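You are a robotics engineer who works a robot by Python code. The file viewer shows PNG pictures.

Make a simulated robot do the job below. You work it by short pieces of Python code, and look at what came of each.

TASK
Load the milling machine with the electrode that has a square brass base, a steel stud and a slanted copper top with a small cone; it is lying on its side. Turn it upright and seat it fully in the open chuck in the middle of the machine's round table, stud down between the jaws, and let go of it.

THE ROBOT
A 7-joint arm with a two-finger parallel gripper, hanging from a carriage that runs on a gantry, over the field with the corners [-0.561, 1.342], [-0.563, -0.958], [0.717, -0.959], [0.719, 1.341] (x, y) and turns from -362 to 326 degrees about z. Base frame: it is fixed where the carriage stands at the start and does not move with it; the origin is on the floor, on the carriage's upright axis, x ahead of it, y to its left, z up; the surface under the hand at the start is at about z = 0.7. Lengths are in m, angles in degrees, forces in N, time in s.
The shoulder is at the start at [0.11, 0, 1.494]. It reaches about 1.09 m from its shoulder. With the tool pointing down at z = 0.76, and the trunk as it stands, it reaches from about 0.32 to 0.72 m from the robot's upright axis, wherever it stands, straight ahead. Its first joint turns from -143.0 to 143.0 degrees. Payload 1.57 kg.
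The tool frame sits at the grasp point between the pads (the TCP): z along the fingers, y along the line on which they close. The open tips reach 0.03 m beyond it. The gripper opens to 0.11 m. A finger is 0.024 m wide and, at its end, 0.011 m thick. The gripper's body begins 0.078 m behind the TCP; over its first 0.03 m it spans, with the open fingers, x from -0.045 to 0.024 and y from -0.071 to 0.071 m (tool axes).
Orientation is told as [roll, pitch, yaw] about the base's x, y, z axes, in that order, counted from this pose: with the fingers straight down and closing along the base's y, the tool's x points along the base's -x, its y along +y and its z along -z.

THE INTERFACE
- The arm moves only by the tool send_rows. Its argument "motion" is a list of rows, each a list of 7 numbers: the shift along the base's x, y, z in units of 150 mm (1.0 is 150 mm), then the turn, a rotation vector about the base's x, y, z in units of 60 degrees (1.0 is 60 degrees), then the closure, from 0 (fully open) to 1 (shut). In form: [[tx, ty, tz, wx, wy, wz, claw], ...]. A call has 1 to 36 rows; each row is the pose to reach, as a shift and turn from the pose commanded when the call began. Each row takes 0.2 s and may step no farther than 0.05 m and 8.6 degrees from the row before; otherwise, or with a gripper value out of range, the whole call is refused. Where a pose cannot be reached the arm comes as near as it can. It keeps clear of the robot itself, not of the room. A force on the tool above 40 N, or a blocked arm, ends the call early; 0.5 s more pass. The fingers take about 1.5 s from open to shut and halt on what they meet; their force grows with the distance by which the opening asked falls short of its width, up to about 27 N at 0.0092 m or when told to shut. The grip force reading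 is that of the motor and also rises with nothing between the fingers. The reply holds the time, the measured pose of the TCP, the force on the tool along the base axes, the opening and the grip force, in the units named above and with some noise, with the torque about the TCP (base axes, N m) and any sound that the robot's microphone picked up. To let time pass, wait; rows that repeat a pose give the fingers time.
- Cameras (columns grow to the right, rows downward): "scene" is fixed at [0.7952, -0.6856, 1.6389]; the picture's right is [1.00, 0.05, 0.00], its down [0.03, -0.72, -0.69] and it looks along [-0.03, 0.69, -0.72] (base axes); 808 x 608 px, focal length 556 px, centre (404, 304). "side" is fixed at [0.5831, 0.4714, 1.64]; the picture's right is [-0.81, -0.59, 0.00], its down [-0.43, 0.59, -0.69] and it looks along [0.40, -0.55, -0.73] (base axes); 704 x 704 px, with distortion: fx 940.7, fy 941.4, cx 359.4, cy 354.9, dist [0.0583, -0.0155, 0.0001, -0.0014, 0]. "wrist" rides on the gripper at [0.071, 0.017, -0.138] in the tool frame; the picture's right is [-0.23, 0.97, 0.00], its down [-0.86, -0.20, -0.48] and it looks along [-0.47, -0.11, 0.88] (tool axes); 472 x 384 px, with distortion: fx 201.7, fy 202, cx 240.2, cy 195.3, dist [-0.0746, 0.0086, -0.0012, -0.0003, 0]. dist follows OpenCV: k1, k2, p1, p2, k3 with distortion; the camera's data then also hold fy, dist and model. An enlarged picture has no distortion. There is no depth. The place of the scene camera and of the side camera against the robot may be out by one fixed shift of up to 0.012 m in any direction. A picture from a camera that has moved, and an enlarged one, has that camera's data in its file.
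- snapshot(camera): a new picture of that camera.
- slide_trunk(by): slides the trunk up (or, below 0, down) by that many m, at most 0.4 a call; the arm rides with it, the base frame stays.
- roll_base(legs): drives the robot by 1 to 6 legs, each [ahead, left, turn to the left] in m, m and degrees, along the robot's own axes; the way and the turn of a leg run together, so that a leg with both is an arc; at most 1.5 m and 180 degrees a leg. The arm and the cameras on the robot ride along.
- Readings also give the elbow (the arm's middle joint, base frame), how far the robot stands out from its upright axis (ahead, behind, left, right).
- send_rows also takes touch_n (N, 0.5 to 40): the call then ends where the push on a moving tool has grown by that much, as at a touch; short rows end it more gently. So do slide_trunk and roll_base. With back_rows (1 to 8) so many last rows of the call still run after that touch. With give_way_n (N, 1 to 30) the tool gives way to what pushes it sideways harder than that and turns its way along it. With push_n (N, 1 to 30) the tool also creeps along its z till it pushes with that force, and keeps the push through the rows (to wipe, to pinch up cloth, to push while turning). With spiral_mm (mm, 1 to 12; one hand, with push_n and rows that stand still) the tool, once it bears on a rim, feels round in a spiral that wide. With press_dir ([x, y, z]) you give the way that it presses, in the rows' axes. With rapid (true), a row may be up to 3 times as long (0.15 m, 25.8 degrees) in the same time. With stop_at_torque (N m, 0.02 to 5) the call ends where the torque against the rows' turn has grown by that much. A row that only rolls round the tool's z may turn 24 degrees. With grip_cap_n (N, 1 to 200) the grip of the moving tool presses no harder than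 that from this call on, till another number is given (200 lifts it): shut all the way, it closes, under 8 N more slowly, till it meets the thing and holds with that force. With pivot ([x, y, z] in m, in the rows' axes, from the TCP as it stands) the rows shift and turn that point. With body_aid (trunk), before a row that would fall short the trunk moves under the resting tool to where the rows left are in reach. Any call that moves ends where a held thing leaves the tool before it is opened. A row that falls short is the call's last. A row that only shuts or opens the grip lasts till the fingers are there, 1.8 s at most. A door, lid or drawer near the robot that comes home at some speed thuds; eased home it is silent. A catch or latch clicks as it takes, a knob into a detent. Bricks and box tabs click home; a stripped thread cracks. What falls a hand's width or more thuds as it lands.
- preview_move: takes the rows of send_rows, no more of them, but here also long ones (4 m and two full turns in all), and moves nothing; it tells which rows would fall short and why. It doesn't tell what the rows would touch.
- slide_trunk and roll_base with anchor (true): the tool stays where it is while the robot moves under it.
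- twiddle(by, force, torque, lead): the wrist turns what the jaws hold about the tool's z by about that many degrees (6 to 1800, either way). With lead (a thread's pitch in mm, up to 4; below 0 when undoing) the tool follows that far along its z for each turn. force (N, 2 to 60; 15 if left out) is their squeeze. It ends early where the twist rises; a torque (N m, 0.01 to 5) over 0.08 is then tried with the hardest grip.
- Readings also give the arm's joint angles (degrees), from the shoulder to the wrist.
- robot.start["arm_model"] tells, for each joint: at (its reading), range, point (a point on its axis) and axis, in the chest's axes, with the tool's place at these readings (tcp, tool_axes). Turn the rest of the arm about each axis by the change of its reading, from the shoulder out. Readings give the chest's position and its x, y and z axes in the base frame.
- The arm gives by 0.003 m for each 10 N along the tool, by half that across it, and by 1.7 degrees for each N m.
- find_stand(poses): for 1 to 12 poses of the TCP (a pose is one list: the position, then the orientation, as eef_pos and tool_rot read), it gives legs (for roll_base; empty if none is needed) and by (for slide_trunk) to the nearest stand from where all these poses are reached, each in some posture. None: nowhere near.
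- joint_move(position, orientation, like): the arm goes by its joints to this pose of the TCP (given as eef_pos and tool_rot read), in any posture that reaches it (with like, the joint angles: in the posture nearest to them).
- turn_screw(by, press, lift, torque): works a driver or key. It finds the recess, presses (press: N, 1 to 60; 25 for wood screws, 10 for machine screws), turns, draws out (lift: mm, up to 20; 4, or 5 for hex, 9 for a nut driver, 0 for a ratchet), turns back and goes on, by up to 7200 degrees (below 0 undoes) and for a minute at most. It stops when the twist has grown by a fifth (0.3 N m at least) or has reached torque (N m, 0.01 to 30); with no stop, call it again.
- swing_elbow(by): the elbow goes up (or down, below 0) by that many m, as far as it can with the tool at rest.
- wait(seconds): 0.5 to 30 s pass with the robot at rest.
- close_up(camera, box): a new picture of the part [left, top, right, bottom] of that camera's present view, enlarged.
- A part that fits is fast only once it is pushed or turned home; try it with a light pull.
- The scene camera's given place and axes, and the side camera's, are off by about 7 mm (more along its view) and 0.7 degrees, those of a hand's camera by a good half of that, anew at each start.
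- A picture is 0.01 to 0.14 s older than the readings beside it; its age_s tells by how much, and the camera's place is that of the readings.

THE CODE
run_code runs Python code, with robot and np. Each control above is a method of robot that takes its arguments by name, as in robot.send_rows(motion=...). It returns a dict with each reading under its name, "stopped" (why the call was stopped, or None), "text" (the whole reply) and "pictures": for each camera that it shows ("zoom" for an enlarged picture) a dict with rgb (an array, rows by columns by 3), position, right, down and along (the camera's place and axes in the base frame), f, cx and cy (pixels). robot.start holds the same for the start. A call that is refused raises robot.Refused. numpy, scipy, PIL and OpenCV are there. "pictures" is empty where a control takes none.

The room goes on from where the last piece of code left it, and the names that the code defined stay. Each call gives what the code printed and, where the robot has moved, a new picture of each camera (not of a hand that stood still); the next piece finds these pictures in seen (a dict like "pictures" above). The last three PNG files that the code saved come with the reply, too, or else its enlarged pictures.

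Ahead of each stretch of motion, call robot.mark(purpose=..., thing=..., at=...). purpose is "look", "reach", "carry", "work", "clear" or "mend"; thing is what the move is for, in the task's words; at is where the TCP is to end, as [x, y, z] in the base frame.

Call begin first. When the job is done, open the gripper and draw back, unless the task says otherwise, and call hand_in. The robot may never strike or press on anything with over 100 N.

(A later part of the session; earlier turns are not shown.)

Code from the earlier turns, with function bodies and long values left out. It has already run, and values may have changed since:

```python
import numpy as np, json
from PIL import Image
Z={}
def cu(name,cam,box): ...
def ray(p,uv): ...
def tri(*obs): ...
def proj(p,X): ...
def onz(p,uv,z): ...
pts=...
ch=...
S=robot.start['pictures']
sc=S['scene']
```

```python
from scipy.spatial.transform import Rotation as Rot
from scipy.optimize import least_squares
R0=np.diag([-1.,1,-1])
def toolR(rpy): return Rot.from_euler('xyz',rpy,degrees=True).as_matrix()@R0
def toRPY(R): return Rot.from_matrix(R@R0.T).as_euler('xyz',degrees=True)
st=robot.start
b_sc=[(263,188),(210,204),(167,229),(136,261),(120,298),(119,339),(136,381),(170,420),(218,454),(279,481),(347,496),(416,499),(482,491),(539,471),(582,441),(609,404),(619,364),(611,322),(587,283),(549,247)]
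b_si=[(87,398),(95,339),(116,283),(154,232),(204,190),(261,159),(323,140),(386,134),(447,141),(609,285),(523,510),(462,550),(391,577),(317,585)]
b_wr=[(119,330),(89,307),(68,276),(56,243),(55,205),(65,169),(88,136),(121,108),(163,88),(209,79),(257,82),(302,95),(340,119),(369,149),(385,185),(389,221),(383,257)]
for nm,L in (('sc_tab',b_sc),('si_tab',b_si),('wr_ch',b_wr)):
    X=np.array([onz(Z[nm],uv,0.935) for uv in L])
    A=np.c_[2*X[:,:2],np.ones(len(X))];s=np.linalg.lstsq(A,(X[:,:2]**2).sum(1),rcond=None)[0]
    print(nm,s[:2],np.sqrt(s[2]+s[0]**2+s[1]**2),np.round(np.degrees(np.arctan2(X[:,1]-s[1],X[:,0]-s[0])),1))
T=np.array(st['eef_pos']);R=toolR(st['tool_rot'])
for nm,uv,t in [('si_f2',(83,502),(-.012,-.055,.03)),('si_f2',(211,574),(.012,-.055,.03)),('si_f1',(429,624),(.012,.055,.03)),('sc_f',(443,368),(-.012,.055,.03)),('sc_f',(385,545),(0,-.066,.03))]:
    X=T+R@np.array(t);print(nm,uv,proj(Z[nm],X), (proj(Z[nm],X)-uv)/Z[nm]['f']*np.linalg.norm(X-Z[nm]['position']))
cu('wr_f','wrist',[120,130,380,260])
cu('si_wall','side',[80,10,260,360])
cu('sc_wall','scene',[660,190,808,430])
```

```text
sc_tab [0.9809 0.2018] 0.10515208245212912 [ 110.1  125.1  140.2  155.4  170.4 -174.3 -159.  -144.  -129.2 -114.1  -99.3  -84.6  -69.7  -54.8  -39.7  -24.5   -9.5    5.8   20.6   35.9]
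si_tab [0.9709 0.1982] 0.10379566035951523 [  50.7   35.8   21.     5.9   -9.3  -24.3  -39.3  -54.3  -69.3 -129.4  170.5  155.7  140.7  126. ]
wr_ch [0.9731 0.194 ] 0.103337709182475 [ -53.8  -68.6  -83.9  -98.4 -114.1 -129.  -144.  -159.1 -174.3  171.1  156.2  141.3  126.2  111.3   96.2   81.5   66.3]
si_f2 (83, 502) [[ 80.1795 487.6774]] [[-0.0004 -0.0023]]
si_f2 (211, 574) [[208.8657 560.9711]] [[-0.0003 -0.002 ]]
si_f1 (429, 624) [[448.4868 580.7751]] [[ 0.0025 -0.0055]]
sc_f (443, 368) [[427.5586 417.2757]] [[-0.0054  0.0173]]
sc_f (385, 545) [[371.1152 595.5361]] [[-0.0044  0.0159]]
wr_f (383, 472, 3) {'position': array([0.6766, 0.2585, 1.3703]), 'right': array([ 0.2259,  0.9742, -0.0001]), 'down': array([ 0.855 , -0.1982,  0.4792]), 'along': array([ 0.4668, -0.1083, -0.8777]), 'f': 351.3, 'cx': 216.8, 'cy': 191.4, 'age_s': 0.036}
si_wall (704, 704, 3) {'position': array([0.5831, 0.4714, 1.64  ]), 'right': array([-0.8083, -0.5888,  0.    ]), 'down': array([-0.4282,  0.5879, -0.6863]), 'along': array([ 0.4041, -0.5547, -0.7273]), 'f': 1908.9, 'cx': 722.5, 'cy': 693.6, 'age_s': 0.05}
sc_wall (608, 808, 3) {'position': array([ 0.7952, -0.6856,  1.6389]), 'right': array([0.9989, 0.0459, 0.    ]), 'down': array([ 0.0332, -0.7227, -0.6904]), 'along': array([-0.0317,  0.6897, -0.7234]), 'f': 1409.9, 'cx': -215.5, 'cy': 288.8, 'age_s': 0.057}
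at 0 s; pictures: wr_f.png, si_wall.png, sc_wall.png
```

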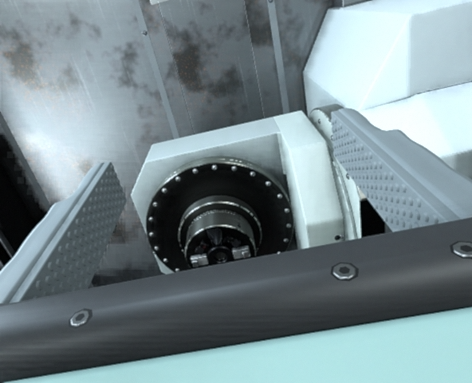

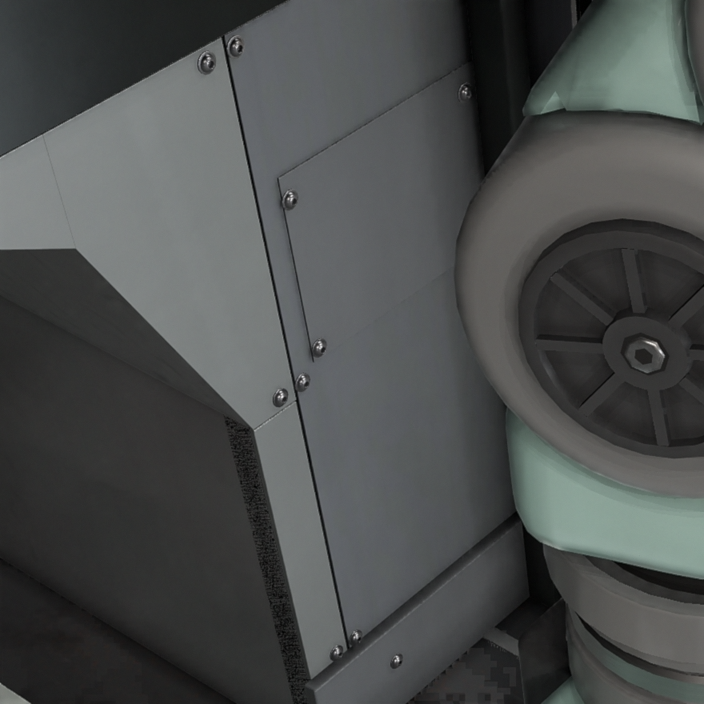

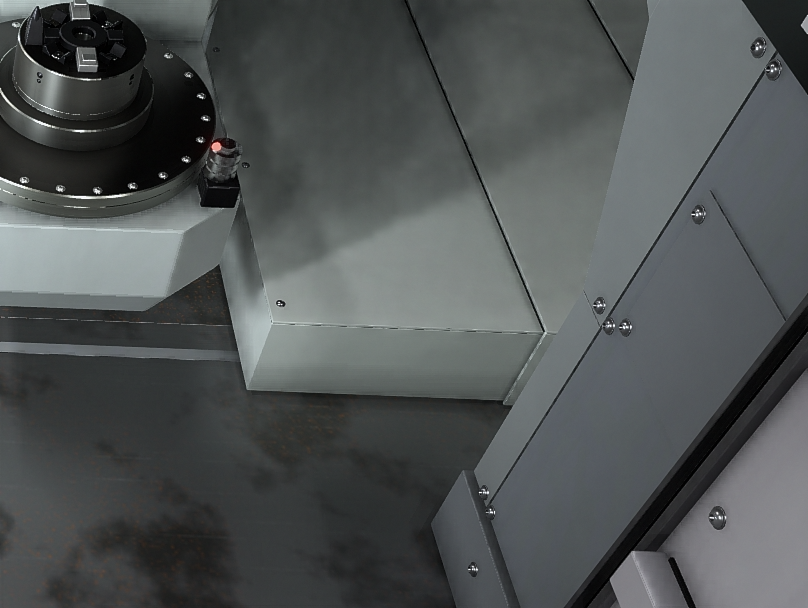

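```python
# observation store.  IM[name]=(picture, camera, toolpos, toolR)
IM={}
def reg(name,p,cam,state):
    IM[name]=(p,cam,np.array(state['eef_pos'],float),toolR(state['tool_rot']))
for n,p in Z.items(): reg(n,p,{'sc':'scene','si':'side','wr':'wrist'}[n[:2]],st)
OBS=[]  # (image, point name, uv, sigma px)
for k,(a,b,c) in pts.items():
    OBS+= [('sc_el',k,a,2.5),('si_el',k,b,3),('wr_el',k,c,2.5)]
for k,(a,b,c) in ch.items():
    OBS+= [('sc_ch',k,a,2),('si_ch',k,b,2)]+([('wr_ch',k,c,2.5)] if c else [])
cen={'sc_tab':(0.9809,0.2018),'si_tab':(0.9709,0.1982),'wr_ch':(0.9731,0.194)}
for nm,L in (('sc_tab',b_sc),('si_tab',b_si),('wr_ch',b_wr)):
    for uv in L:
        X=onz(Z[nm],uv,0.935);a=np.degrees(np.arctan2(X[1]-cen[nm][1],X[0]-cen[nm][0]))
        OBS.append((nm,'bolt%d'%(int(round((a-5.7)/15))%24),uv,1.5))
for i,(a,b) in enumerate([((759,47),(206,62)),((774,70),(236,46)),((699,214),(290,199)),((599,305),(280,397)),((608,326),(303,382)),((626,327),(319,348)),((484,492),(337,652)),((490,512),(356,637)),((473,569),(397,661))]):
    OBS+=[('sc_wall','w%d'%i,a,1.5),('si_wall','w%d'%i,b,1.5)]
TOOLOBS=[('si_f2',(83,502),(-.012,-.055,.03),4),('si_f2',(211,574),(.012,-.055,.03),4),('si_f1',(429,624),(.012,.055,.03),5),('sc_f',(443,368),(-.012,.055,.03),3),('sc_f',(385,545),(0,-.065,.03),3),
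 ('wr_f',(111,162),(.012,-.055,.03),1.2),('wr_f',(126,196),(-.012,-.055,.03),1.2),('wr_f',(331,111),(.012,.055,.03),1.2),('wr_f',(332,151),(-.012,.055,.03),1.2)]
CAMS=['scene','side','wrist']
def corr(name,c,dpose=None):
    p,cam,T,R=IM[name]
    d=c[6*CAMS.index(cam):][:6]
    q=dict(p);A=np.array([p['right'],p['down'],p['along']],float).T
    U,_,Vt=np.linalg.svd(A);A=U@Vt
    pos=np.array(p['position'],float)+A@d[:3]
    A=A@Rot.from_rotvec(d[3:]).as_matrix()
    if dpose is not None:
        D=Rot.from_rotvec(dpose[3:]).as_matrix();pos=T+dpose[:3]+D@(pos-T);A=D@A
    q['position']=pos;q['right'],q['down'],q['along']=A.T
    return q
def bundle(c0=None,verbose=True):
    from collections import Counter
    cnt=Counter(o[1] for o in OBS)
    names=[k for k in cnt if cnt[k]>1]
    obs=[o for o in OBS if cnt[o[1]]>1]
    c=np.zeros(18) if c0 is None else c0
    X0=np.array([tri(*[(corr(o[0],c),o[2]) for o in obs if o[1]==k])[0] for k in names])
    idx={k:i for i,k in enumerate(names)}
    sig=np.array([.008,.008,.01]+[np.radians(.6)]*3+[.008,.008,.01]+[np.radians(.6)]*3+[.003,.003,.004]+[np.radians(.35)]*3)
    def res(x):
        c=x[:18];X=x[18:].reshape(-1,3);C={n:corr(n,c) for n in set([o[0] for o in obs]+[o[0] for o in TOOLOBS])}
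        r=[c/sig]
        for n,k,uv,s in obs: r.append((proj(C[n],X[idx[k]])[0]-uv)/s)
        for n,uv,t,s in TOOLOBS: r.append((proj(C[n],IM[n][2]+IM[n][3]@np.array(t))[0]-uv)/s)
        return np.concatenate(r)
    sol=least_squares(res,np.r_[c,X0.ravel()],x_scale=1e-3,loss='soft_l1',max_nfev=30)
    c=sol.x[:18];X=dict(zip(names,sol.x[18:].reshape(-1,3)))
    r=sol.fun[18:].reshape(-1,2)
    if verbose:
        for i in range(3): print(CAMS[i],c[6*i:6*i+3]*1000,np.degrees(c[6*i+3:6*i+6]))
        print('rms',np.sqrt((r**2).mean()))
        for o,e in zip(obs+TOOLOBS,r):
            if np.linalg.norm(e)>1.5: print(o,e)
    cov=np.linalg.inv(sol.jac.T@sol.jac);sd=dict(zip(names,np.sqrt(np.diag(cov))[18:].reshape(-1,3)))
    return c,X,sd
cal,X,sd=bundle()
for k in X:
    if not k.startswith('bolt'): print(k,X[k],sd[k]*1000)
print(np.array([X[k] for k in X if k.startswith('bolt')]))
```

```text
scene [-0.563  -0.8807  7.4652] [-0.6958 -0.0772 -0.4371]
side [ 3.4406 -1.1322 13.0016] [-0.0277 -0.301  -0.0163]
wrist [-2.4921  0.3415  5.6573] [0.109  0.1434 0.1685]
rms 0.4735559566978659
('wr_el', 'A', (215, 187), 2.5) [-1.4371  0.5372]
('wr_el', 'C', (170, 237), 2.5) [1.5525 0.3986]
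('si_f1', (429, 624), (0.012, 0.055, 0.03), 5) [ 1.234 -1.088]
('wr_f', (111, 162), (0.012, -0.055, 0.03), 1.2) [-0.2548 -3.0242]
('wr_f', (126, 196), (-0.012, -0.055, 0.03), 1.2) [0.8992 1.9423]
('wr_f', (331, 111), (0.012, 0.055, 0.03), 1.2) [-1.6483 -1.3166]
('wr_f', (332, 151), (-0.012, 0.055, 0.03), 1.2) [0.5961 3.3926]
A [ 0.8596 -0.3244  0.8908] [3.0502 4.248  3.255 ]
B [ 0.9022 -0.349   0.891 ] [3.2192 4.414  3.3531]
C [ 0.8877 -0.3737  0.8911] [3.2656 4.5659 3.4207]
D [ 0.8453 -0.3489  0.8903] [3.0965 4.3948 3.311 ]
tip [ 0.8374 -0.3885  0.8894] [3.2148 4.6449 3.4271]
pinA [ 0.8683 -0.3179  0.8868] [3.0576 4.2102 3.2545]
pinB [ 0.9027 -0.3377  0.8868] [3.1982 4.3486 3.341 ]
hole [0.9763 0.1921 0.9925] [1.9647 1.473  2.0553]
spike [0.9392 0.1958 1.0116] [1.7124 1.3118 1.8499]
jaw+y [0.976  0.2269 0.996 ] [1.9298 1.4193 2.0477]
jaw-y [0.976  0.157  0.9961] [1.9765 1.537  2.034 ]
w0 [ 1.2719 -0.0616  1.185 ] [3.8716 3.1033 2.9804]
w1 [ 1.2717 -0.0806  1.1849] [3.8972 3.1933 3.009 ]
w2 [ 1.2708 -0.0942  1.0956] [3.9458 3.2995 3.1481]
w3 [ 1.2726 -0.0632  0.9874] [4.0406 3.2812 3.4151]
w4 [ 1.2724 -0.0804  0.9871] [4.0632 3.3551 3.4341]
w5 [ 1.2714 -0.0948  1.002 ] [4.0573 3.399  3.3999]
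w6 [ 1.2734 -0.0652  0.788 ] [4.4823 3.6472 4.3024]
w7 [ 1.2733 -0.082   0.7875] [4.5086 3.7141 4.321 ]
w8 [ 1.2678 -0.1062  0.7495] [4.627  3.882  4.5372]
[[0.9392 0.2892 0.9268]
 [0.9152 0.2756 0.9274]
 [0.8957 0.2572 0.9268]
 [0.8818 0.2339 0.9268]
 [0.8742 0.2083 0.9267]
 [0.8732 0.1814 0.9266]
 [0.8796 0.1548 0.9268]
 [0.8926 0.1311 0.927 ]
 [0.9109 0.1115 0.9272]
 [0.9342 0.0974 0.9268]
 [0.9602 0.0894 0.9276]
 [0.9869 0.0889 0.9278]
 [1.0133 0.0951 0.9278]
 [1.0371 0.1081 0.9277]
 [1.0565 0.1266 0.928 ]
 [1.0707 0.1498 0.9282]
 [1.0786 0.1755 0.9279]
 [1.0794 0.2029 0.9278]
 [1.0733 0.2293 0.9273]
 [1.06   0.2525 0.9278]]
at 0 s; pictures: none, as the robot has not moved
```

```python
for n,cam,box in [('si_ch2','side',[118,438,234,554]),('sc_ch2','scene',[488,180,556,231]),('wr_f2','wrist',[150,165,210,215]),('wr_f3','wrist',[285,135,345,185])]:
    r=robot.close_up(camera=cam,box=box);Z[n]=r['pictures']['zoom'];reg(n,Z[n],cam,st)
def gam(im,g=0.5): return (255*(im/255.)**g).astype(np.uint8)
Image.fromarray(gam(Z['si_ch2']['rgb'])).resize((1408,1408),Image.LANCZOS).save('a.png')
Image.fromarray(gam(Z['sc_ch2']['rgb'])).resize((1616,1216),Image.LANCZOS).save('b.png')
Image.fromarray(np.hstack([Z['wr_f2']['rgb'],Z['wr_f3']['rgb']])).save('c.png');print(Z['wr_f2']['rgb'].shape)
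```

```text
(383, 472, 3)
at 0 s; pictures: a.png, b.png, c.png
```

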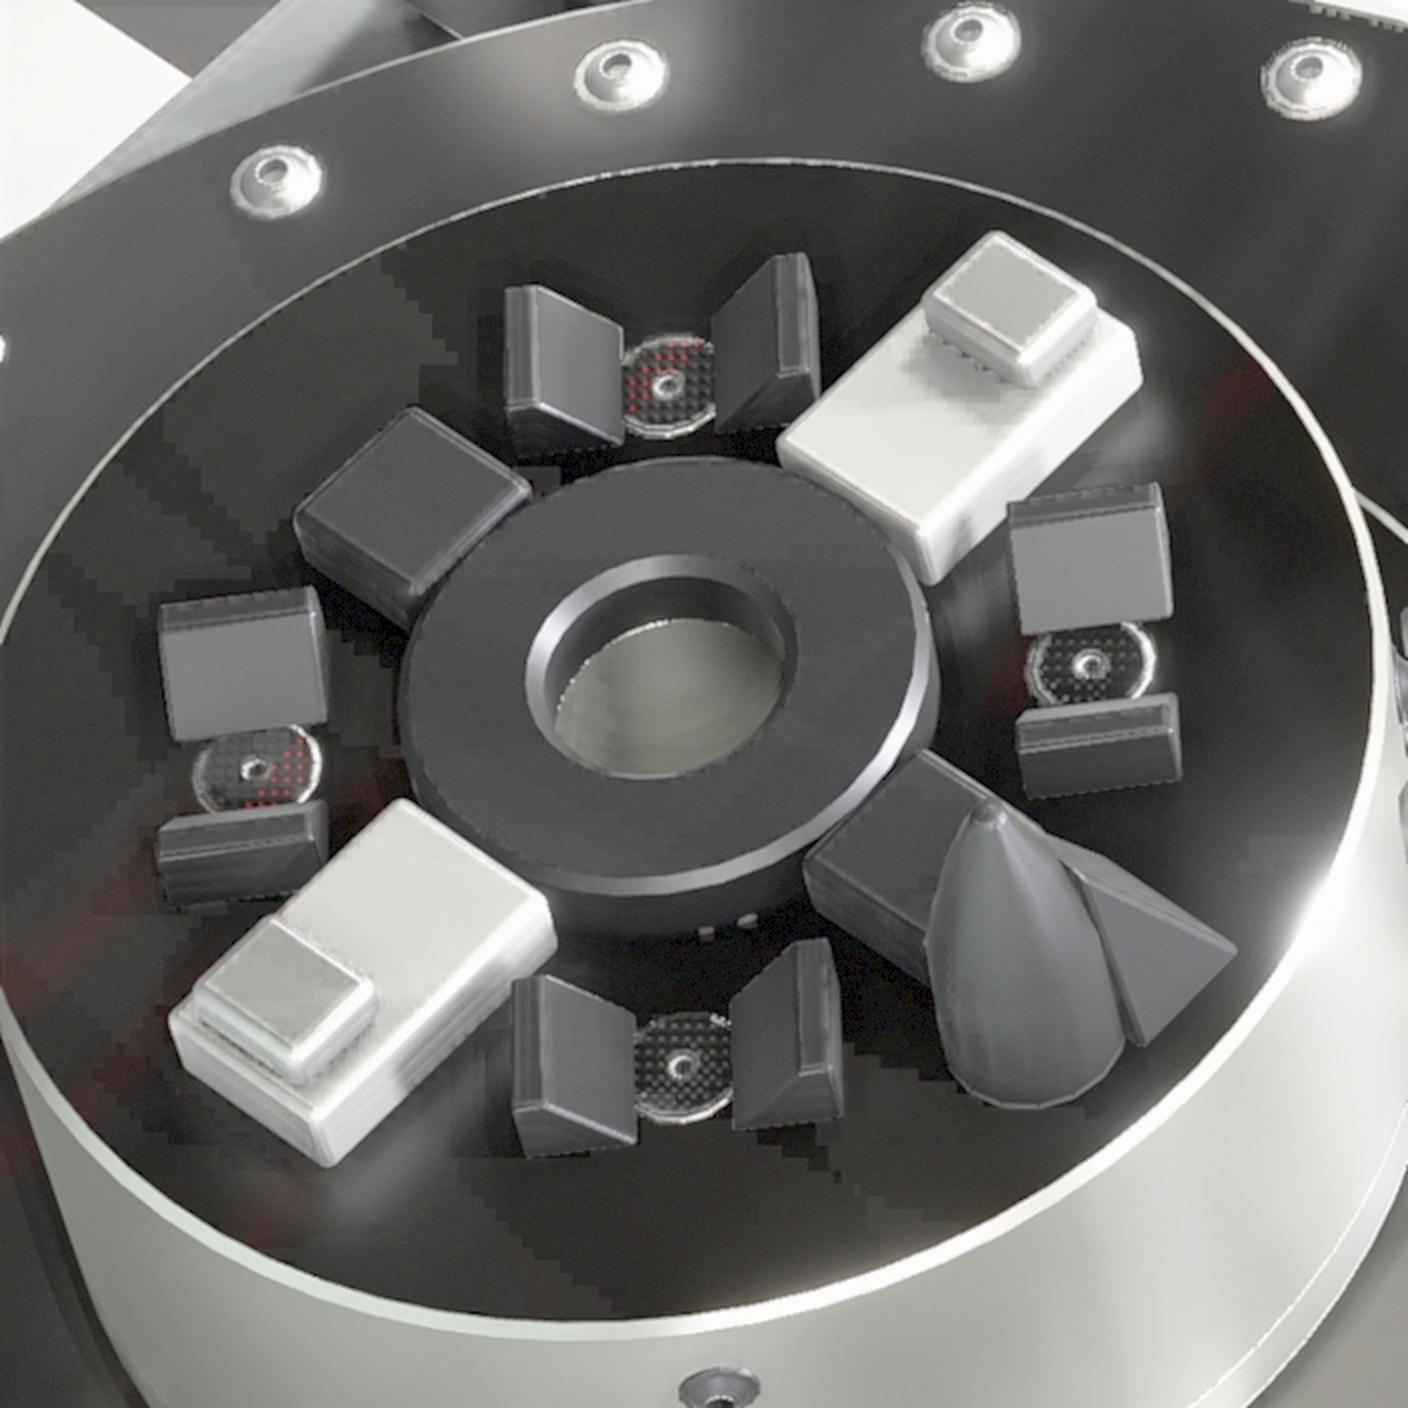

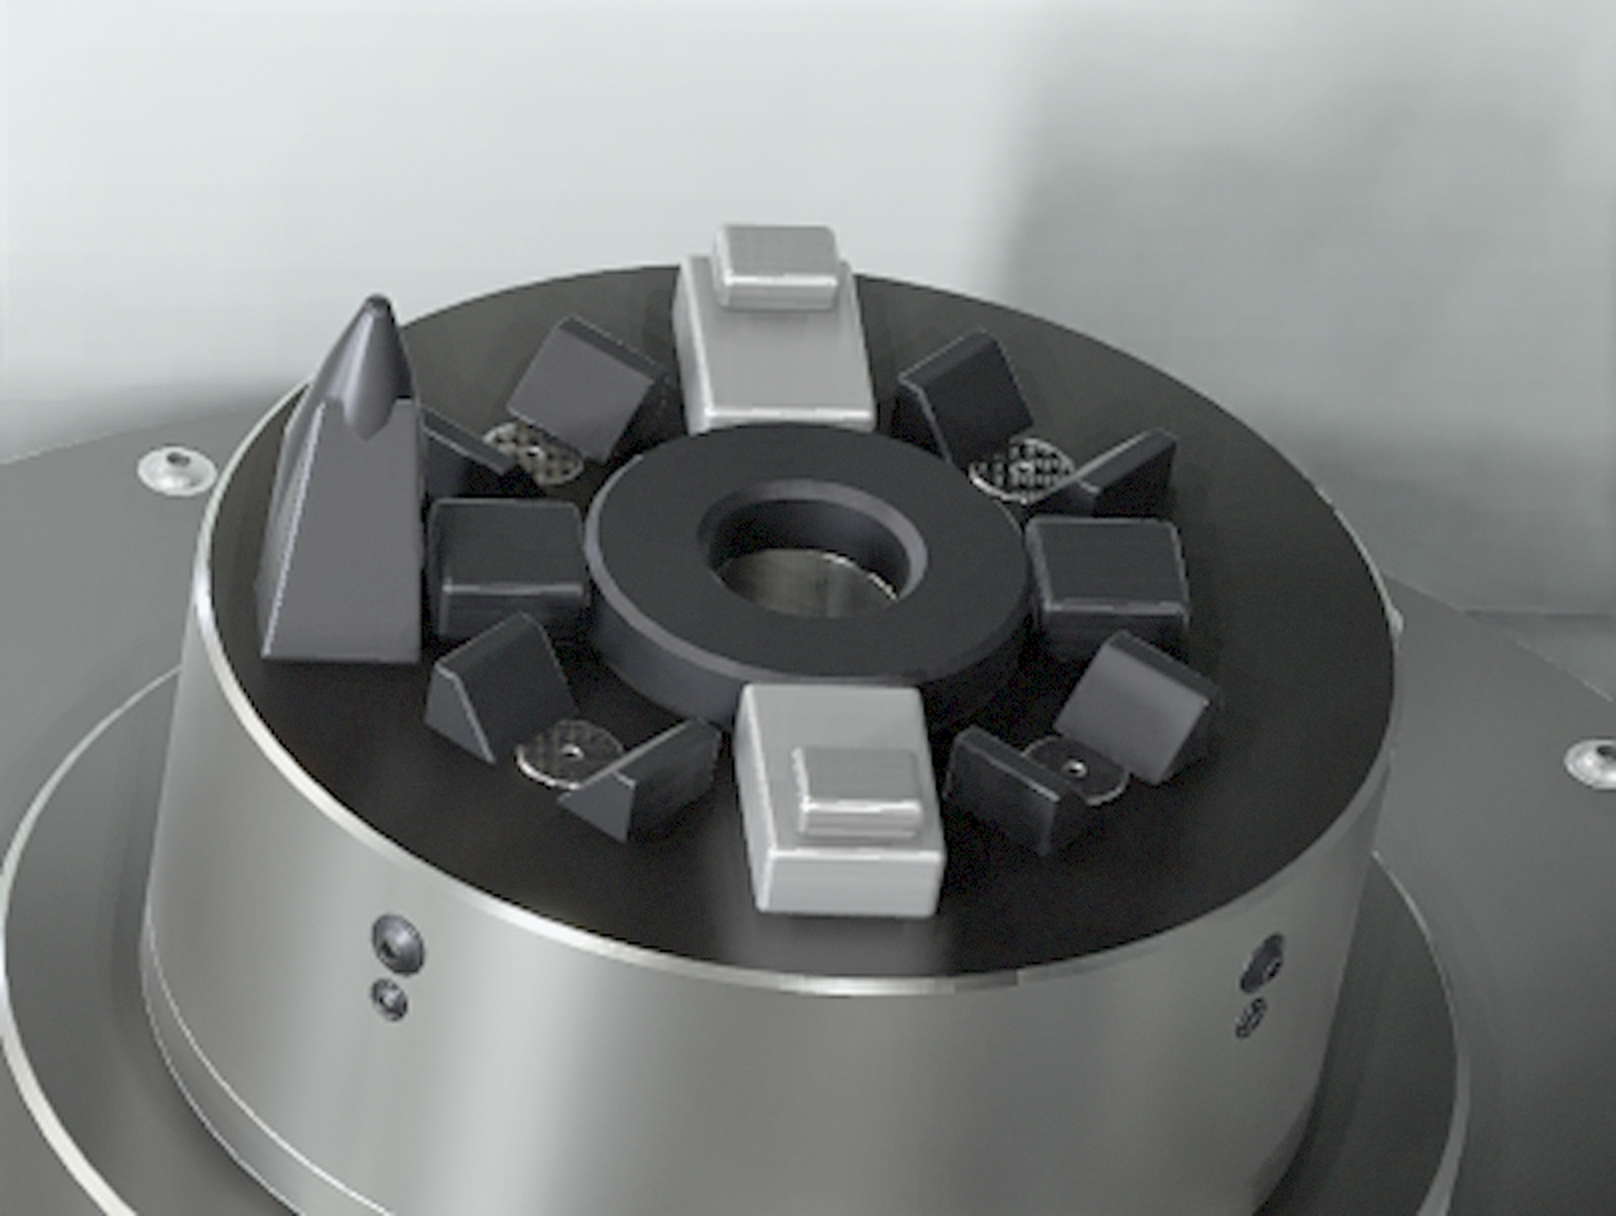

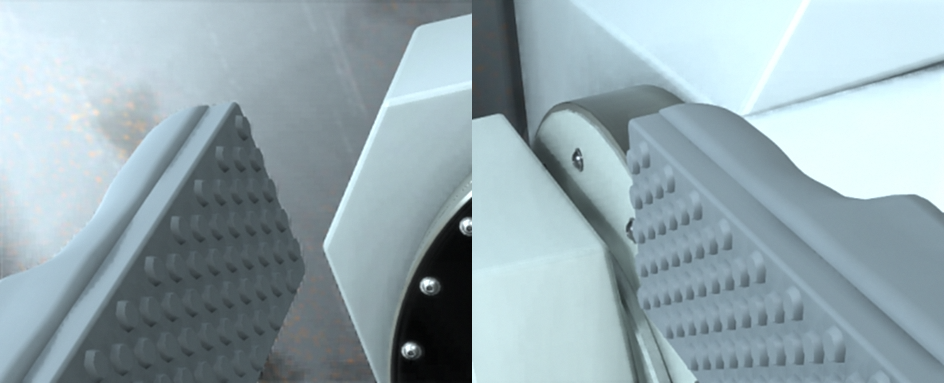

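```python
TOOLOBS=[o for o in TOOLOBS if o[0]!='wr_f']+[('wr_f2',(237,102),(.012,-.0555,.03),4),('wr_f2',(304,270),(-.012,-.0555,.03),5),('wr_f3',(157,119),(.012,.0555,.03),4),('wr_f3',(166,300),(-.012,.0555,.03),8)]
h=lambda a:(a[0]/2-0.25,a[1]/2-0.25)
more={'pad+x-y':((1076,768),(668,385)),'pad-x-y':((571,751),(1090,663)),'pad-x+y':((532,453),(683,1066)),'pad+x+y':((1024,467),(256,768)),
'hole':((813,548),(662,666)),'jaw+y':((777,249),(283,988)),'jaw-y':((857,777),(1010,293)),'blk+x':((1106,563),(413,499)),'spike':((377,298),(988,811)),
'jawlow-y':((832,688),(851,484)),'jawlow+y':((786,412),(475,851))}
OBS=[o for o in OBS if not (o[1] in more and o[0] in('sc_ch','si_ch'))]
for k,(a,b) in more.items(): OBS+=[('sc_ch2',k,h(a),2),('si_ch2',k,h(b),2)]
cal,X,sd=bundle(cal)
for k in more: print(k,X[k],(X[k]-X['hole'])*1000)
for k in pts: print(k,X[k])
C=corr('si_ch2',cal)
for uv in [(527,680),(797,650),(549,690),(783,660),(660,778),(690,556),(405,680),(925,650)]:
    print(uv,np.linalg.norm(onz(C,h(uv),X['hole'][2])-X['hole'])*1000)
# electrode frame
ex=(X['B']-X['A']+X['C']-X['D']);ex[2]=0;ex/=np.linalg.norm(ex)
es=np.array([-ex[1],ex[0],0]);print('stud dir',es,np.degrees(np.arctan2(es[1],es[0])))
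W=np.linalg.norm(X['B']-X['A']);print('W',W)
Eo=(X['A']+X['B'])/2-[0,0,W/2];print('Eo',Eo)
def eloc(P): d=P-Eo;return np.array([d@ex,-d@es,d[2]])*1000
C1,C2=corr('sc_el',cal),corr('si_el',cal)
for k in pts: print(k,eloc(X[k]))
print('stud tip',eloc(tri((C1,(503,117)),(C2,(117,408)))[0]))
print('cu corner hi',eloc(tri((C1,(243,367)),(C2,(598,333)))[0]))
print('cu corner lo',eloc(tri((C1,(238,406)),(C2,(575,432)))[0]))
print('flange',eloc(tri((C1,(291,248)),(C2,(518,294)))[0]))
print('stud dia',np.hypot(517-461,147-125)/C1['f']*np.linalg.norm(Eo-C1['position']), np.hypot(527-476,122-104)/C1['f']*np.linalg.norm(Eo-C1['position']))
```

```text
scene [0.3441 0.0082 7.0649] [-0.6538 -0.1917 -0.2687]
side [ 2.2481 -1.5336 13.6701] [-0.0905 -0.1603 -0.0578]
wrist [-2.8139 -0.9336  5.6844] [0.0637 0.1141 0.2262]
rms 0.30020907165010524
('wr_el', 'A', (215, 187), 2.5) [-1.4659  0.5713]
('wr_el', 'C', (170, 237), 2.5) [1.5679 0.4026]
('si_f1', (429, 624), (0.012, 0.055, 0.03), 5) [ 1.1069 -1.0128]
('wr_f3', (166, 300), (-0.012, 0.0555, 0.03), 8) [0.6036 1.539 ]
pad+x-y [0.9953 0.1718 0.9856] [ 19.7537 -19.8657  -5.8519]
pad-x-y [0.9557 0.1718 0.9857] [-19.9233 -19.8177  -5.7474]
pad-x+y [0.9557 0.2115 0.9855] [-19.887   19.817   -6.0118]
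pad+x+y [0.9954 0.2114 0.9856] [19.8191 19.7359 -5.8213]
hole [0.9756 0.1916 0.9915] [0. 0. 0.]
jaw+y [0.9753 0.2265 0.9955] [-0.2725 34.8281  4.0093]
jaw-y [0.9753 0.1567 0.9956] [ -0.3214 -34.9435   4.1456]
blk+x [0.9991 0.1915 0.9911] [23.4655 -0.1489 -0.369 ]
spike [0.9386 0.1958 1.0113] [-36.9709   4.1094  19.7974]
jawlow-y [0.9755 0.1732 0.9917] [ -0.1343 -18.4566   0.2104]
jawlow+y [0.9752 0.2098 0.9915] [-0.4267 18.1188  0.029 ]
A [ 0.8582 -0.3249  0.8903]
B [ 0.9008 -0.3495  0.8905]
C [ 0.8863 -0.3742  0.8906]
D [ 0.8439 -0.3494  0.8899]
tip [ 0.836 -0.389  0.889]
pinA [ 0.8669 -0.3184  0.8863]
pinB [ 0.9013 -0.3382  0.8862]
(527, 680) 8.948716030870948
(797, 650) 9.088386461273215
(549, 690) 7.535876468349741
(783, 660) 8.170188944316775
(660, 778) 9.121723113248937
(690, 556) 9.041955540990463
(405, 680) 17.13029103608473
(925, 650) 17.681910410162228
stud dir [0.5026 0.8645 0.    ] 59.82582415272776
W 0.04919211822120338
Eo [ 0.8795 -0.3372  0.8658]
A [-24.5959   0.0681  24.5243]
B [24.5959 -0.0681 24.6678]
C [24.4875 28.5605 24.7966]
D [-24.6736  28.4242  24.0813]
tip [-11.5989  66.659   23.1649]
pinA [-20.3355  -9.9533  20.5258]
pinB [ 19.3685 -10.0897  20.4324]
stud tip [  0.4019 -40.1608  -0.8534]
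cu corner hi [-23.0599  56.7639   3.5778]
cu corner lo [-23.6664  56.4534 -23.2325]
flange [-24.6848  32.2816  24.522 ]
stud dia 0.0165375914584302 0.014865547499403189
at 0 s; pictures: none, as the robot has not moved
```

```python
def rx(a): return Rot.from_rotvec([a,0,0]).as_matrix()
def ry(a): return Rot.from_rotvec([0,a,0]).as_matrix()
def rz(a): return Rot.from_rotvec([0,0,a]).as_matrix()
def fk(q,base=(0,0,0),zc=1.4083):
    q=np.radians(q);M=rz(np.radians(base[2]));p=np.array([base[0],base[1],zc])+M@[.11,0,.085];L=[p]
    M=M@rz(-q[0])
    seq=[(.085,ry(-q[1])),(.065,ry(-q[1])),(.065,ry(-q[1])),(.065,rx(-q[2])),(.065,rx(-q[2]))]+[(.065,ry(-q[3]))]*4+[(.065,rz(-q[4])),(.06,ry(-q[5])),(.065,ry(-q[5])),(.065,ry(-q[5])),(.06,rz(-q[6])),(.173,np.eye(3))]
    for l,Q in seq:
        p=p+M@[0,0,-l];L.append(p);M=M@Q
    return np.array(L),M@R0
L,Rt=fk(st['arm_model']['at']);print(L-[0,0,1.4083],toRPY(Rt))
def grasp_pose(th,Eo,es,hT=0.0155,sT=0.016):
    t=np.radians(th);up=np.array([0,0,1.])
    z=-up*np.cos(t)+es*np.sin(t);x=es*np.cos(t)+up*np.sin(t);Rg=np.c_[x,np.cross(z,x),z]
    tip=Eo-es*hT-up*sT
    return tip-0.03*z,Rg
def seat_pose(th,H,hT=0.0155,sT=0.016):
    t=np.radians(th);z=np.array([np.cos(t),0,-np.sin(t)]);x=np.array([-np.sin(t),0,-np.cos(t)]);Rg=np.c_[x,np.cross(z,x),z]
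    tip=H+[sT,0,0.004+hT]
    return tip-0.03*z,Rg
for th in (10,20,30):
    pg,Rg=grasp_pose(th,Eo,es);ps,Rs=seat_pose(th,X['hole'])
    print(th,pg,toRPY(Rg),ps,toRPY(Rs))
    r=robot.find_stand(poses=[list(pg)+list(toRPY(Rg)),list(ps)+list(toRPY(Rs)),list(ps+[0,0,.07])+list(toRPY(Rs))]);print(r['text'])
r=robot.preview_move(motion=[[0,-1,-1,0,0,-.5,0]]);print(r)
```

```text
[[ 0.11    0.      0.085 ]
 [ 0.11    0.      0.    ]
 [ 0.1463  0.0147 -0.0519]
 [ 0.2042  0.0382 -0.0697]
 [ 0.2604  0.061  -0.0463]
 [ 0.3169  0.0829 -0.0229]
 [ 0.3738  0.1039  0.0005]
 [ 0.4305  0.1249  0.0245]
 [ 0.487   0.1457  0.0489]
 [ 0.5433  0.1665  0.0739]
 [ 0.5994  0.1872  0.0994]
 [ 0.6511  0.2063  0.123 ]
 [ 0.7102  0.2281  0.1066]
 [ 0.7474  0.2418  0.0551]
 [ 0.7474  0.2418 -0.0049]
 [ 0.7472  0.2417 -0.1779]] [-0.0275  0.0428 -0.0102]
10 [ 0.8691 -0.3551  0.8793] [   0.       10.     -120.1742] [0.962  0.1916 1.0162] [  0. -80.   0.]
legs: [[0.225, -0.075, 0.0]]
by: -0.1
20 [ 0.8666 -0.3595  0.878 ] [   0.       20.     -120.1742] [0.9634 0.1916 1.0212] [  0. -70.   0.]
legs: [[0.225, -0.075, 0.0]]
by: -0.1
30 [ 0.8642 -0.3636  0.8758] [   0.       30.     -120.1742] [0.9656 0.1916 1.026 ] [  0. -60.   0.]
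legs: [[0.225, -0.075, 0.0]]
by: -0.1
{'stopped': None, 'text': 'every row is in reach', 'every row is in reach': '', 'pictures': {}}
at 0 s; pictures: scene, wrist, side
```

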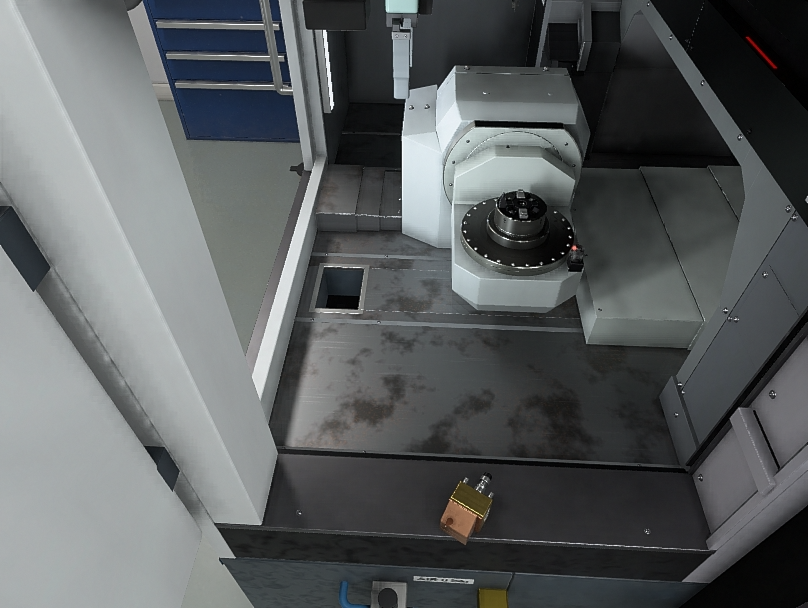

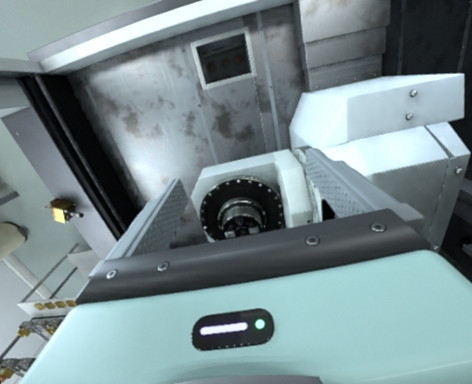

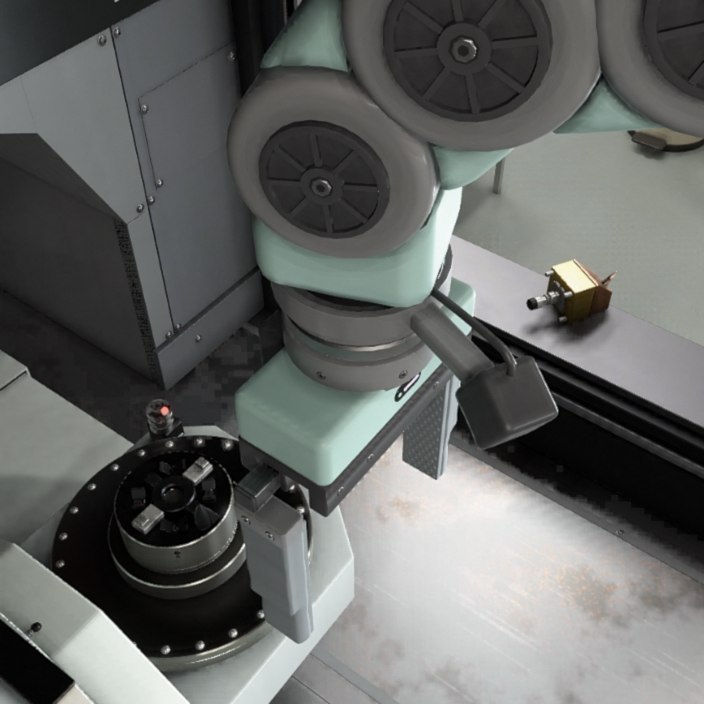

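```python
for n,cam,box in [('wr_post','wrist',[0,20,130,130]),('wr_hous','wrist',[270,40,472,220]),('sc_hous','scene',[380,50,620,260])]:
    r=robot.close_up(camera=cam,box=box);Z[n]=r['pictures']['zoom'];reg(n,Z[n],cam,st)
    im=Z[n]['rgb'];s=2 if cam=='wrist' else 1
    Image.fromarray(gam(im,.8)).resize((im.shape[1]*s,im.shape[0]*s),Image.LANCZOS).save(n+'.png')
```

```text
at 0 s; pictures: wr_post.png, wr_hous.png, sc_hous.png
```

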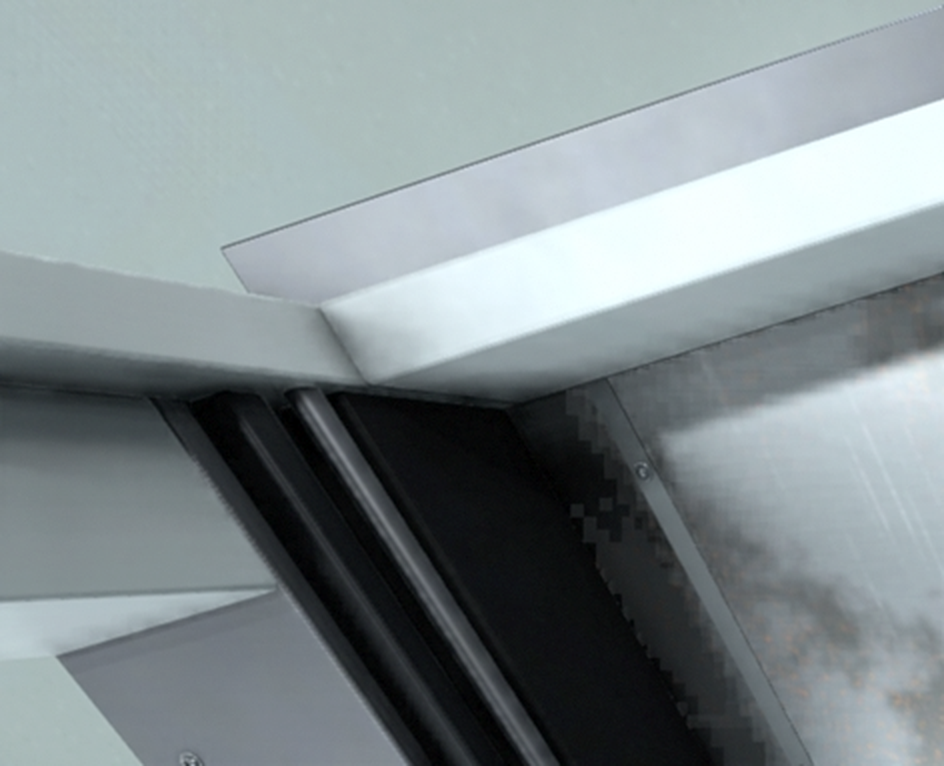

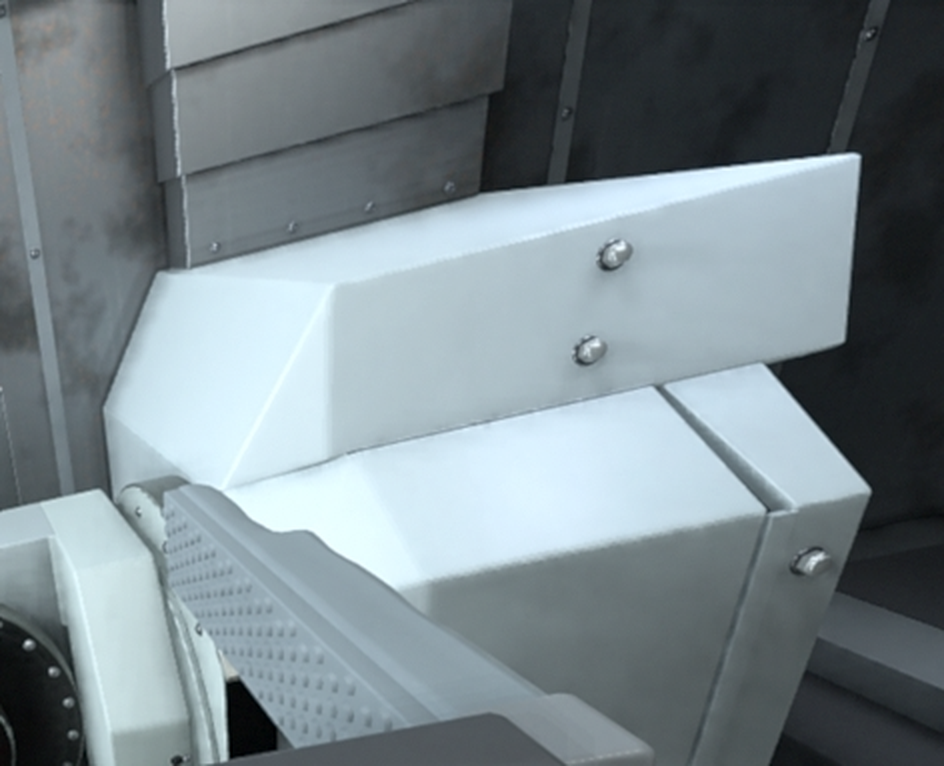

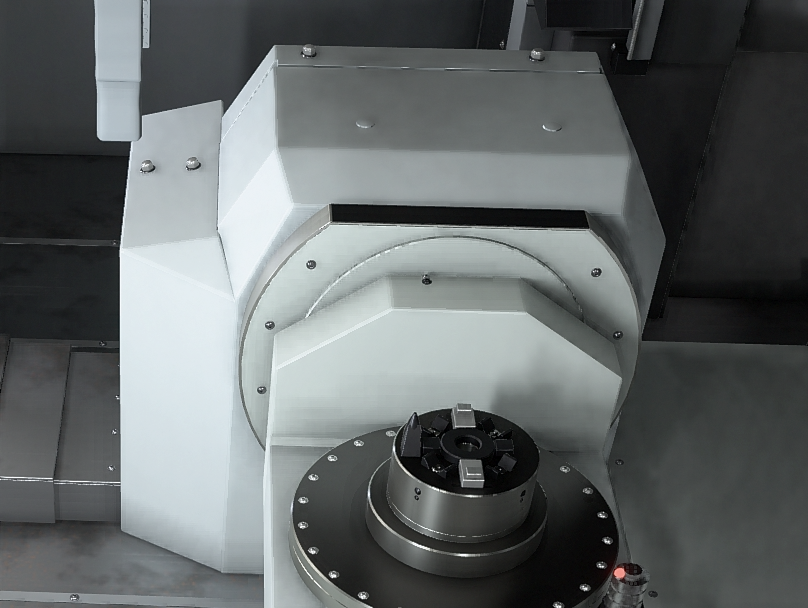

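```python
Cw=corr('wr_post',cal);Ch=corr('wr_hous',cal);Cs=corr('sc_hous',cal)
reg('sc0',S['scene'],'scene',st);C0=corr('sc0',cal)
for n,uv in {'jamb out':(318,305),'jamb in':(368,384),'outer rail':(221,247),'post/ledge':(274,588),'ledge outer':(58,656)}.items():
    print(n,[onz(Cw,h(uv),z) for z in (0.80,0.841,0.88)])
for n,uv in {'post front-in':(262,524),'post back-in':(276,452),'post front-out':(216,524),'sill a':(262,400),'sill b':(324,163),'sill c':(316,165)}.items(): print(n,onz(C0,uv,0.841))
for n,a,b in [('s1',(615,254),(148,166)),('s2',(590,350),(193,163)),('s3',(811,561),(309,51)),('c1',(332,286),(120,248)),('c2',(226,487),(234,298)),('c3',(165,271),(121,531)),('cheek',(53,537),(273,371))]:
    print(n,tri((Ch,h(a)),(Cs,b)))
for n,a,b in [('s1',(615,254),(148,166)),('s2',(590,350),(193,163)),('s3',(811,561),(309,51))]:
    OBS+=[('wr_hous','h'+n,h(a),1.5),('sc_hous','h'+n,b,2)]
# sill inner edge: intersect the planes of its image lines in two cameras
def plane(C,a,b):
    o,d1=ray(C,a);_,d2=ray(C,b);n=np.cross(d1,d2);return n,n@o
n1,d1=plane(Cw,h((368,384)),h((944,196)));n2,d2=plane(C0,(262,400),(326,165))
for y in (-.2,0,.3): 
    s=np.linalg.solve([[n1[0],n1[2]],[n2[0],n2[2]]],[d1-n1[1]*y,d2-n2[1]*y]);print('sill',y,s)
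Cc=corr('si_tab',cal)
print('cheek top',tri((Cs,(392,309)),(Cc,(170,495))))
print('setter',tri((Cs,(626,570)),(Cc,(301,62))))
```

```text
jamb out [array([ 0.4865, -0.2192,  0.8   ]), array([ 0.5004, -0.1848,  0.841 ]), array([ 0.5136, -0.152 ,  0.88  ])]
jamb in [array([ 0.5139, -0.2189,  0.8   ]), array([ 0.5258, -0.1844,  0.841 ]), array([ 0.5371, -0.1517,  0.88  ])]
outer rail [array([ 0.462 , -0.2426,  0.8   ]), array([ 0.4776, -0.2064,  0.841 ]), array([ 0.4925, -0.172 ,  0.88  ])]
post/ledge [array([ 0.5695, -0.3145,  0.8   ]), array([ 0.5774, -0.2731,  0.841 ]), array([ 0.5848, -0.2338,  0.88  ])]
ledge outer [array([ 0.5707, -0.4316,  0.8   ]), array([ 0.5785, -0.3818,  0.841 ]), array([ 0.5859, -0.3343,  0.88  ])]
post front-in [ 0.5781 -0.3803  0.841 ]
post back-in [ 0.5746 -0.2681  0.841 ]
post front-out [ 0.5127 -0.3837  0.841 ]
sill a [ 0.5312 -0.1746  0.841 ]
sill b [0.5286 0.5383 0.841 ]
sill c [0.5097 0.5282 0.841 ]
s1 (array([0.7491, 0.5566, 0.9882]), [0.0007, 0.0007])
s2 (array([0.786 , 0.546 , 0.9973]), [0.0006, 0.0006])
s3 (array([0.8752, 0.5971, 1.0679]), [0.0003, 0.0003])
c1 (array([0.7334, 0.4366, 0.9835]), [0.0, 0.0])
c2 (array([0.8215, 0.3904, 0.9712]), [0.0004, 0.0004])
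c3 (array([0.7337, 0.4436, 0.6969]), [0.0004, 0.0004])
cheek (array([0.8411, 0.2998, 0.9639]), [0.0103, 0.0103])
sill -0.2 [0.4892 0.7164]
sill 0 [0.4727 0.6644]
sill 0.3 [0.4481 0.5862]
cheek top (array([0.9305, 0.3053, 1.0197]), [0.0013, 0.0013])
setter (array([1.0747, 0.1138, 0.9539]), [0.0003, 0.0003])
at 0 s; pictures: none, as the robot has not moved
```

```python
LIM=np.array(st['arm_model']['range'])
def _rx(a):c,s=np.cos(a),np.sin(a);return np.array([[1,0,0],[0,c,-s],[0,s,c]])
def _ry(a):c,s=np.cos(a),np.sin(a);return np.array([[c,0,s],[0,1,0],[-s,0,c]])
def _rz(a):c,s=np.cos(a),np.sin(a);return np.array([[c,-s,0],[s,c,0],[0,0,1]])
rx,ry,rz=_rx,_ry,_rz
BOX={'jamb':([.49,-.39,.8],[.53,-.175,2.2]),'post':([.5,-.39,.8],[.58,-.265,2.2]),'sill':([.46,-.2,0],[.535,.55,.85]),'ledge':([.57,-.385,0],[1.22,-.2,.841]),
 'cover':([.73,.39,.6],[.83,.7,1.0]),'hous':([.82,.35,.6],[1.15,.65,1.08]),'cheek':([.85,.30,.8],[1.1,.35,1.02]),'table':([.855,.07,.8],[1.1,.31,.93]),'wall':([1.21,-.4,.6],[1.4,.8,2.2]),'jamb2':([.44,.52,.8],[.55,.7,2.2])}
def dens(L,n=4): return np.concatenate([L[:-1]+(L[1:]-L[:-1])*t for t in np.arange(n)/n]+[L[-1:]])
def clear(L,keys=None):
    Pn=dens(L[:-1]);out={}
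    for k,(lo,hi) in BOX.items():
        if keys and k not in keys: continue
        out[k]=np.linalg.norm(np.maximum(0,np.maximum(lo-Pn,Pn-hi)),axis=1).min()
    return out
GEAR=np.array([1,3,2,4,1,3,1.])
def ik(p,Rg,q0,base,zc,wt=np.ones(7),fix=None):
    def res(q):
        L,Rt=fk(q,base,zc)
        r=[(L[-1]-p)*1000,Rot.from_matrix(Rt@Rg.T).as_rotvec()*300,(q-q0)*wt*0.01]
        if fix is not None: r.append([(q[2]-fix)*1.0])
        return np.concatenate(r)
    s=least_squares(res,np.clip(q0,LIM[:,0]+1e-3,LIM[:,1]-1e-3),bounds=(LIM[:,0],LIM[:,1]),max_nfev=60)
    return s.x,np.linalg.norm(s.fun[:6])
for th in (10,20):
  pg,Rg=grasp_pose(th,Eo,es)
  for base in [(.28,.05,0),(.28,.10,0),(.32,.05,0),(.32,.10,0),(.32,.14,0),(.32,.14,-20)]:
    for zc in (1.3,):
      out=[]
      for q3 in (-25,-12,0,12,25):
        q,e=ik(pg,Rg,np.array([45,28,0,0,0,-30,80.]),base,zc,fix=q3)
        c=clear(fk(q,base,zc)[0],['jamb','post'])
        out.append('%3d:%s'%(q[2],'%.3f'%min(c.values()) if e<1 else ' --- '))
        if q3==0:q0=q
      print(th,base,zc,out,np.round(q0))
```

```text
10 (0.28, 0.05, 0) 1.3 ['-24:0.000', '-17: --- ', '-13: --- ', ' 18: --- ', ' 24:0.116'] [ 63.  22. -13.  12.  -0. -39.  81.]
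10 (0.28, 0.1, 0) 1.3 ['-17: --- ', '-11:0.042', '  0:0.078', ' 11:0.113', ' 18: --- '] [ 48.  24.  -0.   9.  10. -37.  75.]
10 (0.32, 0.05, 0) 1.3 ['-29: --- ', '-25: --- ', ' -1: --- ', ' 25: --- ', ' 29: --- '] [ 49.  37.  -1. -13.  12. -21.  67.]
10 (0.32, 0.1, 0) 1.3 ['-24:0.016', '-14: --- ', ' -8: --- ', ' 15: --- ', ' 24:0.167'] [ 63.  23.  -8.  11.   4. -39.  75.]
10 (0.32, 0.14, 0) 1.3 ['-15: --- ', '-11:0.070', '  0:0.109', ' 11:0.146', ' 16: --- '] [ 53.  25.   0.   8.  10. -37.  70.]
10 (0.32, 0.14, -20) 1.3 ['-22:0.018', '-11:0.058', '  0:0.095', ' 11:0.130', ' 23:0.167'] [ 30.  36.  -0. -12.  10. -22.  65.]
20 (0.28, 0.05, 0) 1.3 ['-22: --- ', '-11:0.006', ' -4: --- ', ' 11:0.078', ' 23:0.113'] [ 56.  22.  -4.  11.  18. -39.  79.]
20 (0.28, 0.1, 0) 1.3 ['-11: --- ', ' -7: --- ', '  0: --- ', '  8: --- ', ' 13: --- '] [ 53.  29.   0.   1.  19. -32.  68.]
20 (0.32, 0.05, 0) 1.3 ['-24:0.000', '-13: --- ', '  0: --- ', ' 13: --- ', ' 24:0.122'] [ 53.  37.  -0. -14.  21. -22.  57.]
20 (0.32, 0.1, 0) 1.3 ['-18: --- ', '-11:0.037', '  0:0.070', ' 11:0.113', ' 19: --- '] [ 56.  23.  -0.  10.  20. -39.  72.]
20 (0.32, 0.14, 0) 1.3 [' -9: --- ', ' -5: --- ', '  0: --- ', '  6: --- ', ' 10: --- '] [ 57.  29.   0.   1.  18. -32.  64.]
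20 (0.32, 0.14, -20) 1.3 ['-16: --- ', '-12:0.028', '  0:0.072', ' 11:0.112', ' 18: --- '] [ 35.  33.  -0.  -7.  18. -27.  61.]
at 0 s; pictures: none, as the robot has not moved
```

```python
import time
t0=time.time()
for th in (10,):
  pg,Rg=grasp_pose(th,Eo,es)
  for base in [(.28,.10,0),(.28,.10,-25),(.32,.10,0),(.32,.14,-25)]:
    for zc in (1.2,1.3,1.36,1.408):
      out=[]
      for dz in (0,.05,.12):
        best=None
        for qq in ([45,22,0,10,0,-36,80.],[45,33,0,-8,0,-25,80.]):
            q,e=ik(pg+[0,0,dz],Rg,np.array(qq),base,zc,fix=0)
            c=clear(fk(q,base,zc)[0],['jamb','post'])
            out.append('%s %.3f'%(np.round(q[[1,3,5]]).astype(int),min(c.values())) if e<1 else ' --- ')
      print(th,base,zc,out)
print(time.time()-t0)
```

```text
10 (0.28, 0.1, 0) 1.2 [' --- ', ' --- ', ' --- ', ' --- ', ' --- ', ' --- ']
10 (0.28, 0.1, 0) 1.3 ['[ 24   9 -37] 0.078', '[ 34  -8 -25] 0.080', ' --- ', '[ 36  -9 -26] 0.080', ' --- ', ' --- ']
10 (0.28, 0.1, 0) 1.36 ['[ 25   5 -32] 0.079', '[ 30  -4 -26] 0.080', '[ 24   9 -37] 0.078', '[ 33  -7 -25] 0.080', ' --- ', '[ 37  -9 -26] 0.080']
10 (0.28, 0.1, 0) 1.408 [' --- ', ' --- ', '[ 25   5 -33] 0.079', '[ 30  -4 -26] 0.080', '[ 24   9 -38] 0.078', '[ 35  -8 -25] 0.080']
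10 (0.28, 0.1, -25) 1.2 [' --- ', ' --- ', ' --- ', ' --- ', ' --- ', ' --- ']
10 (0.28, 0.1, -25) 1.3 [' --- ', '[ 37 -13 -21] 0.058', ' --- ', ' --- ', ' --- ', ' --- ']
10 (0.28, 0.1, -25) 1.36 ['[ 21  12 -37] 0.055', '[ 34 -10 -21] 0.058', ' --- ', '[ 36 -12 -21] 0.058', ' --- ', ' --- ']
10 (0.28, 0.1, -25) 1.408 ['[ 21   9 -33] 0.056', '[ 30  -8 -21] 0.058', '[ 21  12 -37] 0.055', '[ 34 -11 -21] 0.058', ' --- ', ' --- ']
10 (0.32, 0.1, 0) 1.2 [' --- ', ' --- ', ' --- ', ' --- ', ' --- ', ' --- ']
10 (0.32, 0.1, 0) 1.3 [' --- ', '[ 37 -13 -21] 0.098', ' --- ', ' --- ', ' --- ', ' --- ']
10 (0.32, 0.1, 0) 1.36 ['[ 21  12 -37] 0.095', '[ 34 -10 -21] 0.098', ' --- ', '[ 36 -12 -21] 0.098', ' --- ', ' --- ']
10 (0.32, 0.1, 0) 1.408 ['[ 21   9 -34] 0.096', '[ 31  -8 -22] 0.098', '[ 21  12 -38] 0.095', '[ 34 -11 -21] 0.098', ' --- ', ' --- ']
10 (0.32, 0.14, -25) 1.2 [' --- ', ' --- ', ' --- ', ' --- ', ' --- ', ' --- ']
10 (0.32, 0.14, -25) 1.3 [' --- ', '[ 37 -12 -22] 0.091', ' --- ', ' --- ', ' --- ', ' --- ']
10 (0.32, 0.14, -25) 1.36 ['[ 21  12 -37] 0.088', '[ 34 -10 -21] 0.091', ' --- ', '[ 36 -12 -21] 0.091', ' --- ', ' --- ']
10 (0.32, 0.14, -25) 1.408 ['[ 21   8 -33] 0.089', '[ 30  -7 -22] 0.091', '[ 21  12 -37] 0.088', '[ 34 -10 -21] 0.091', ' --- ', ' --- ']
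8.379585981369019
at 0 s; pictures: none, as the robot has not moved
```

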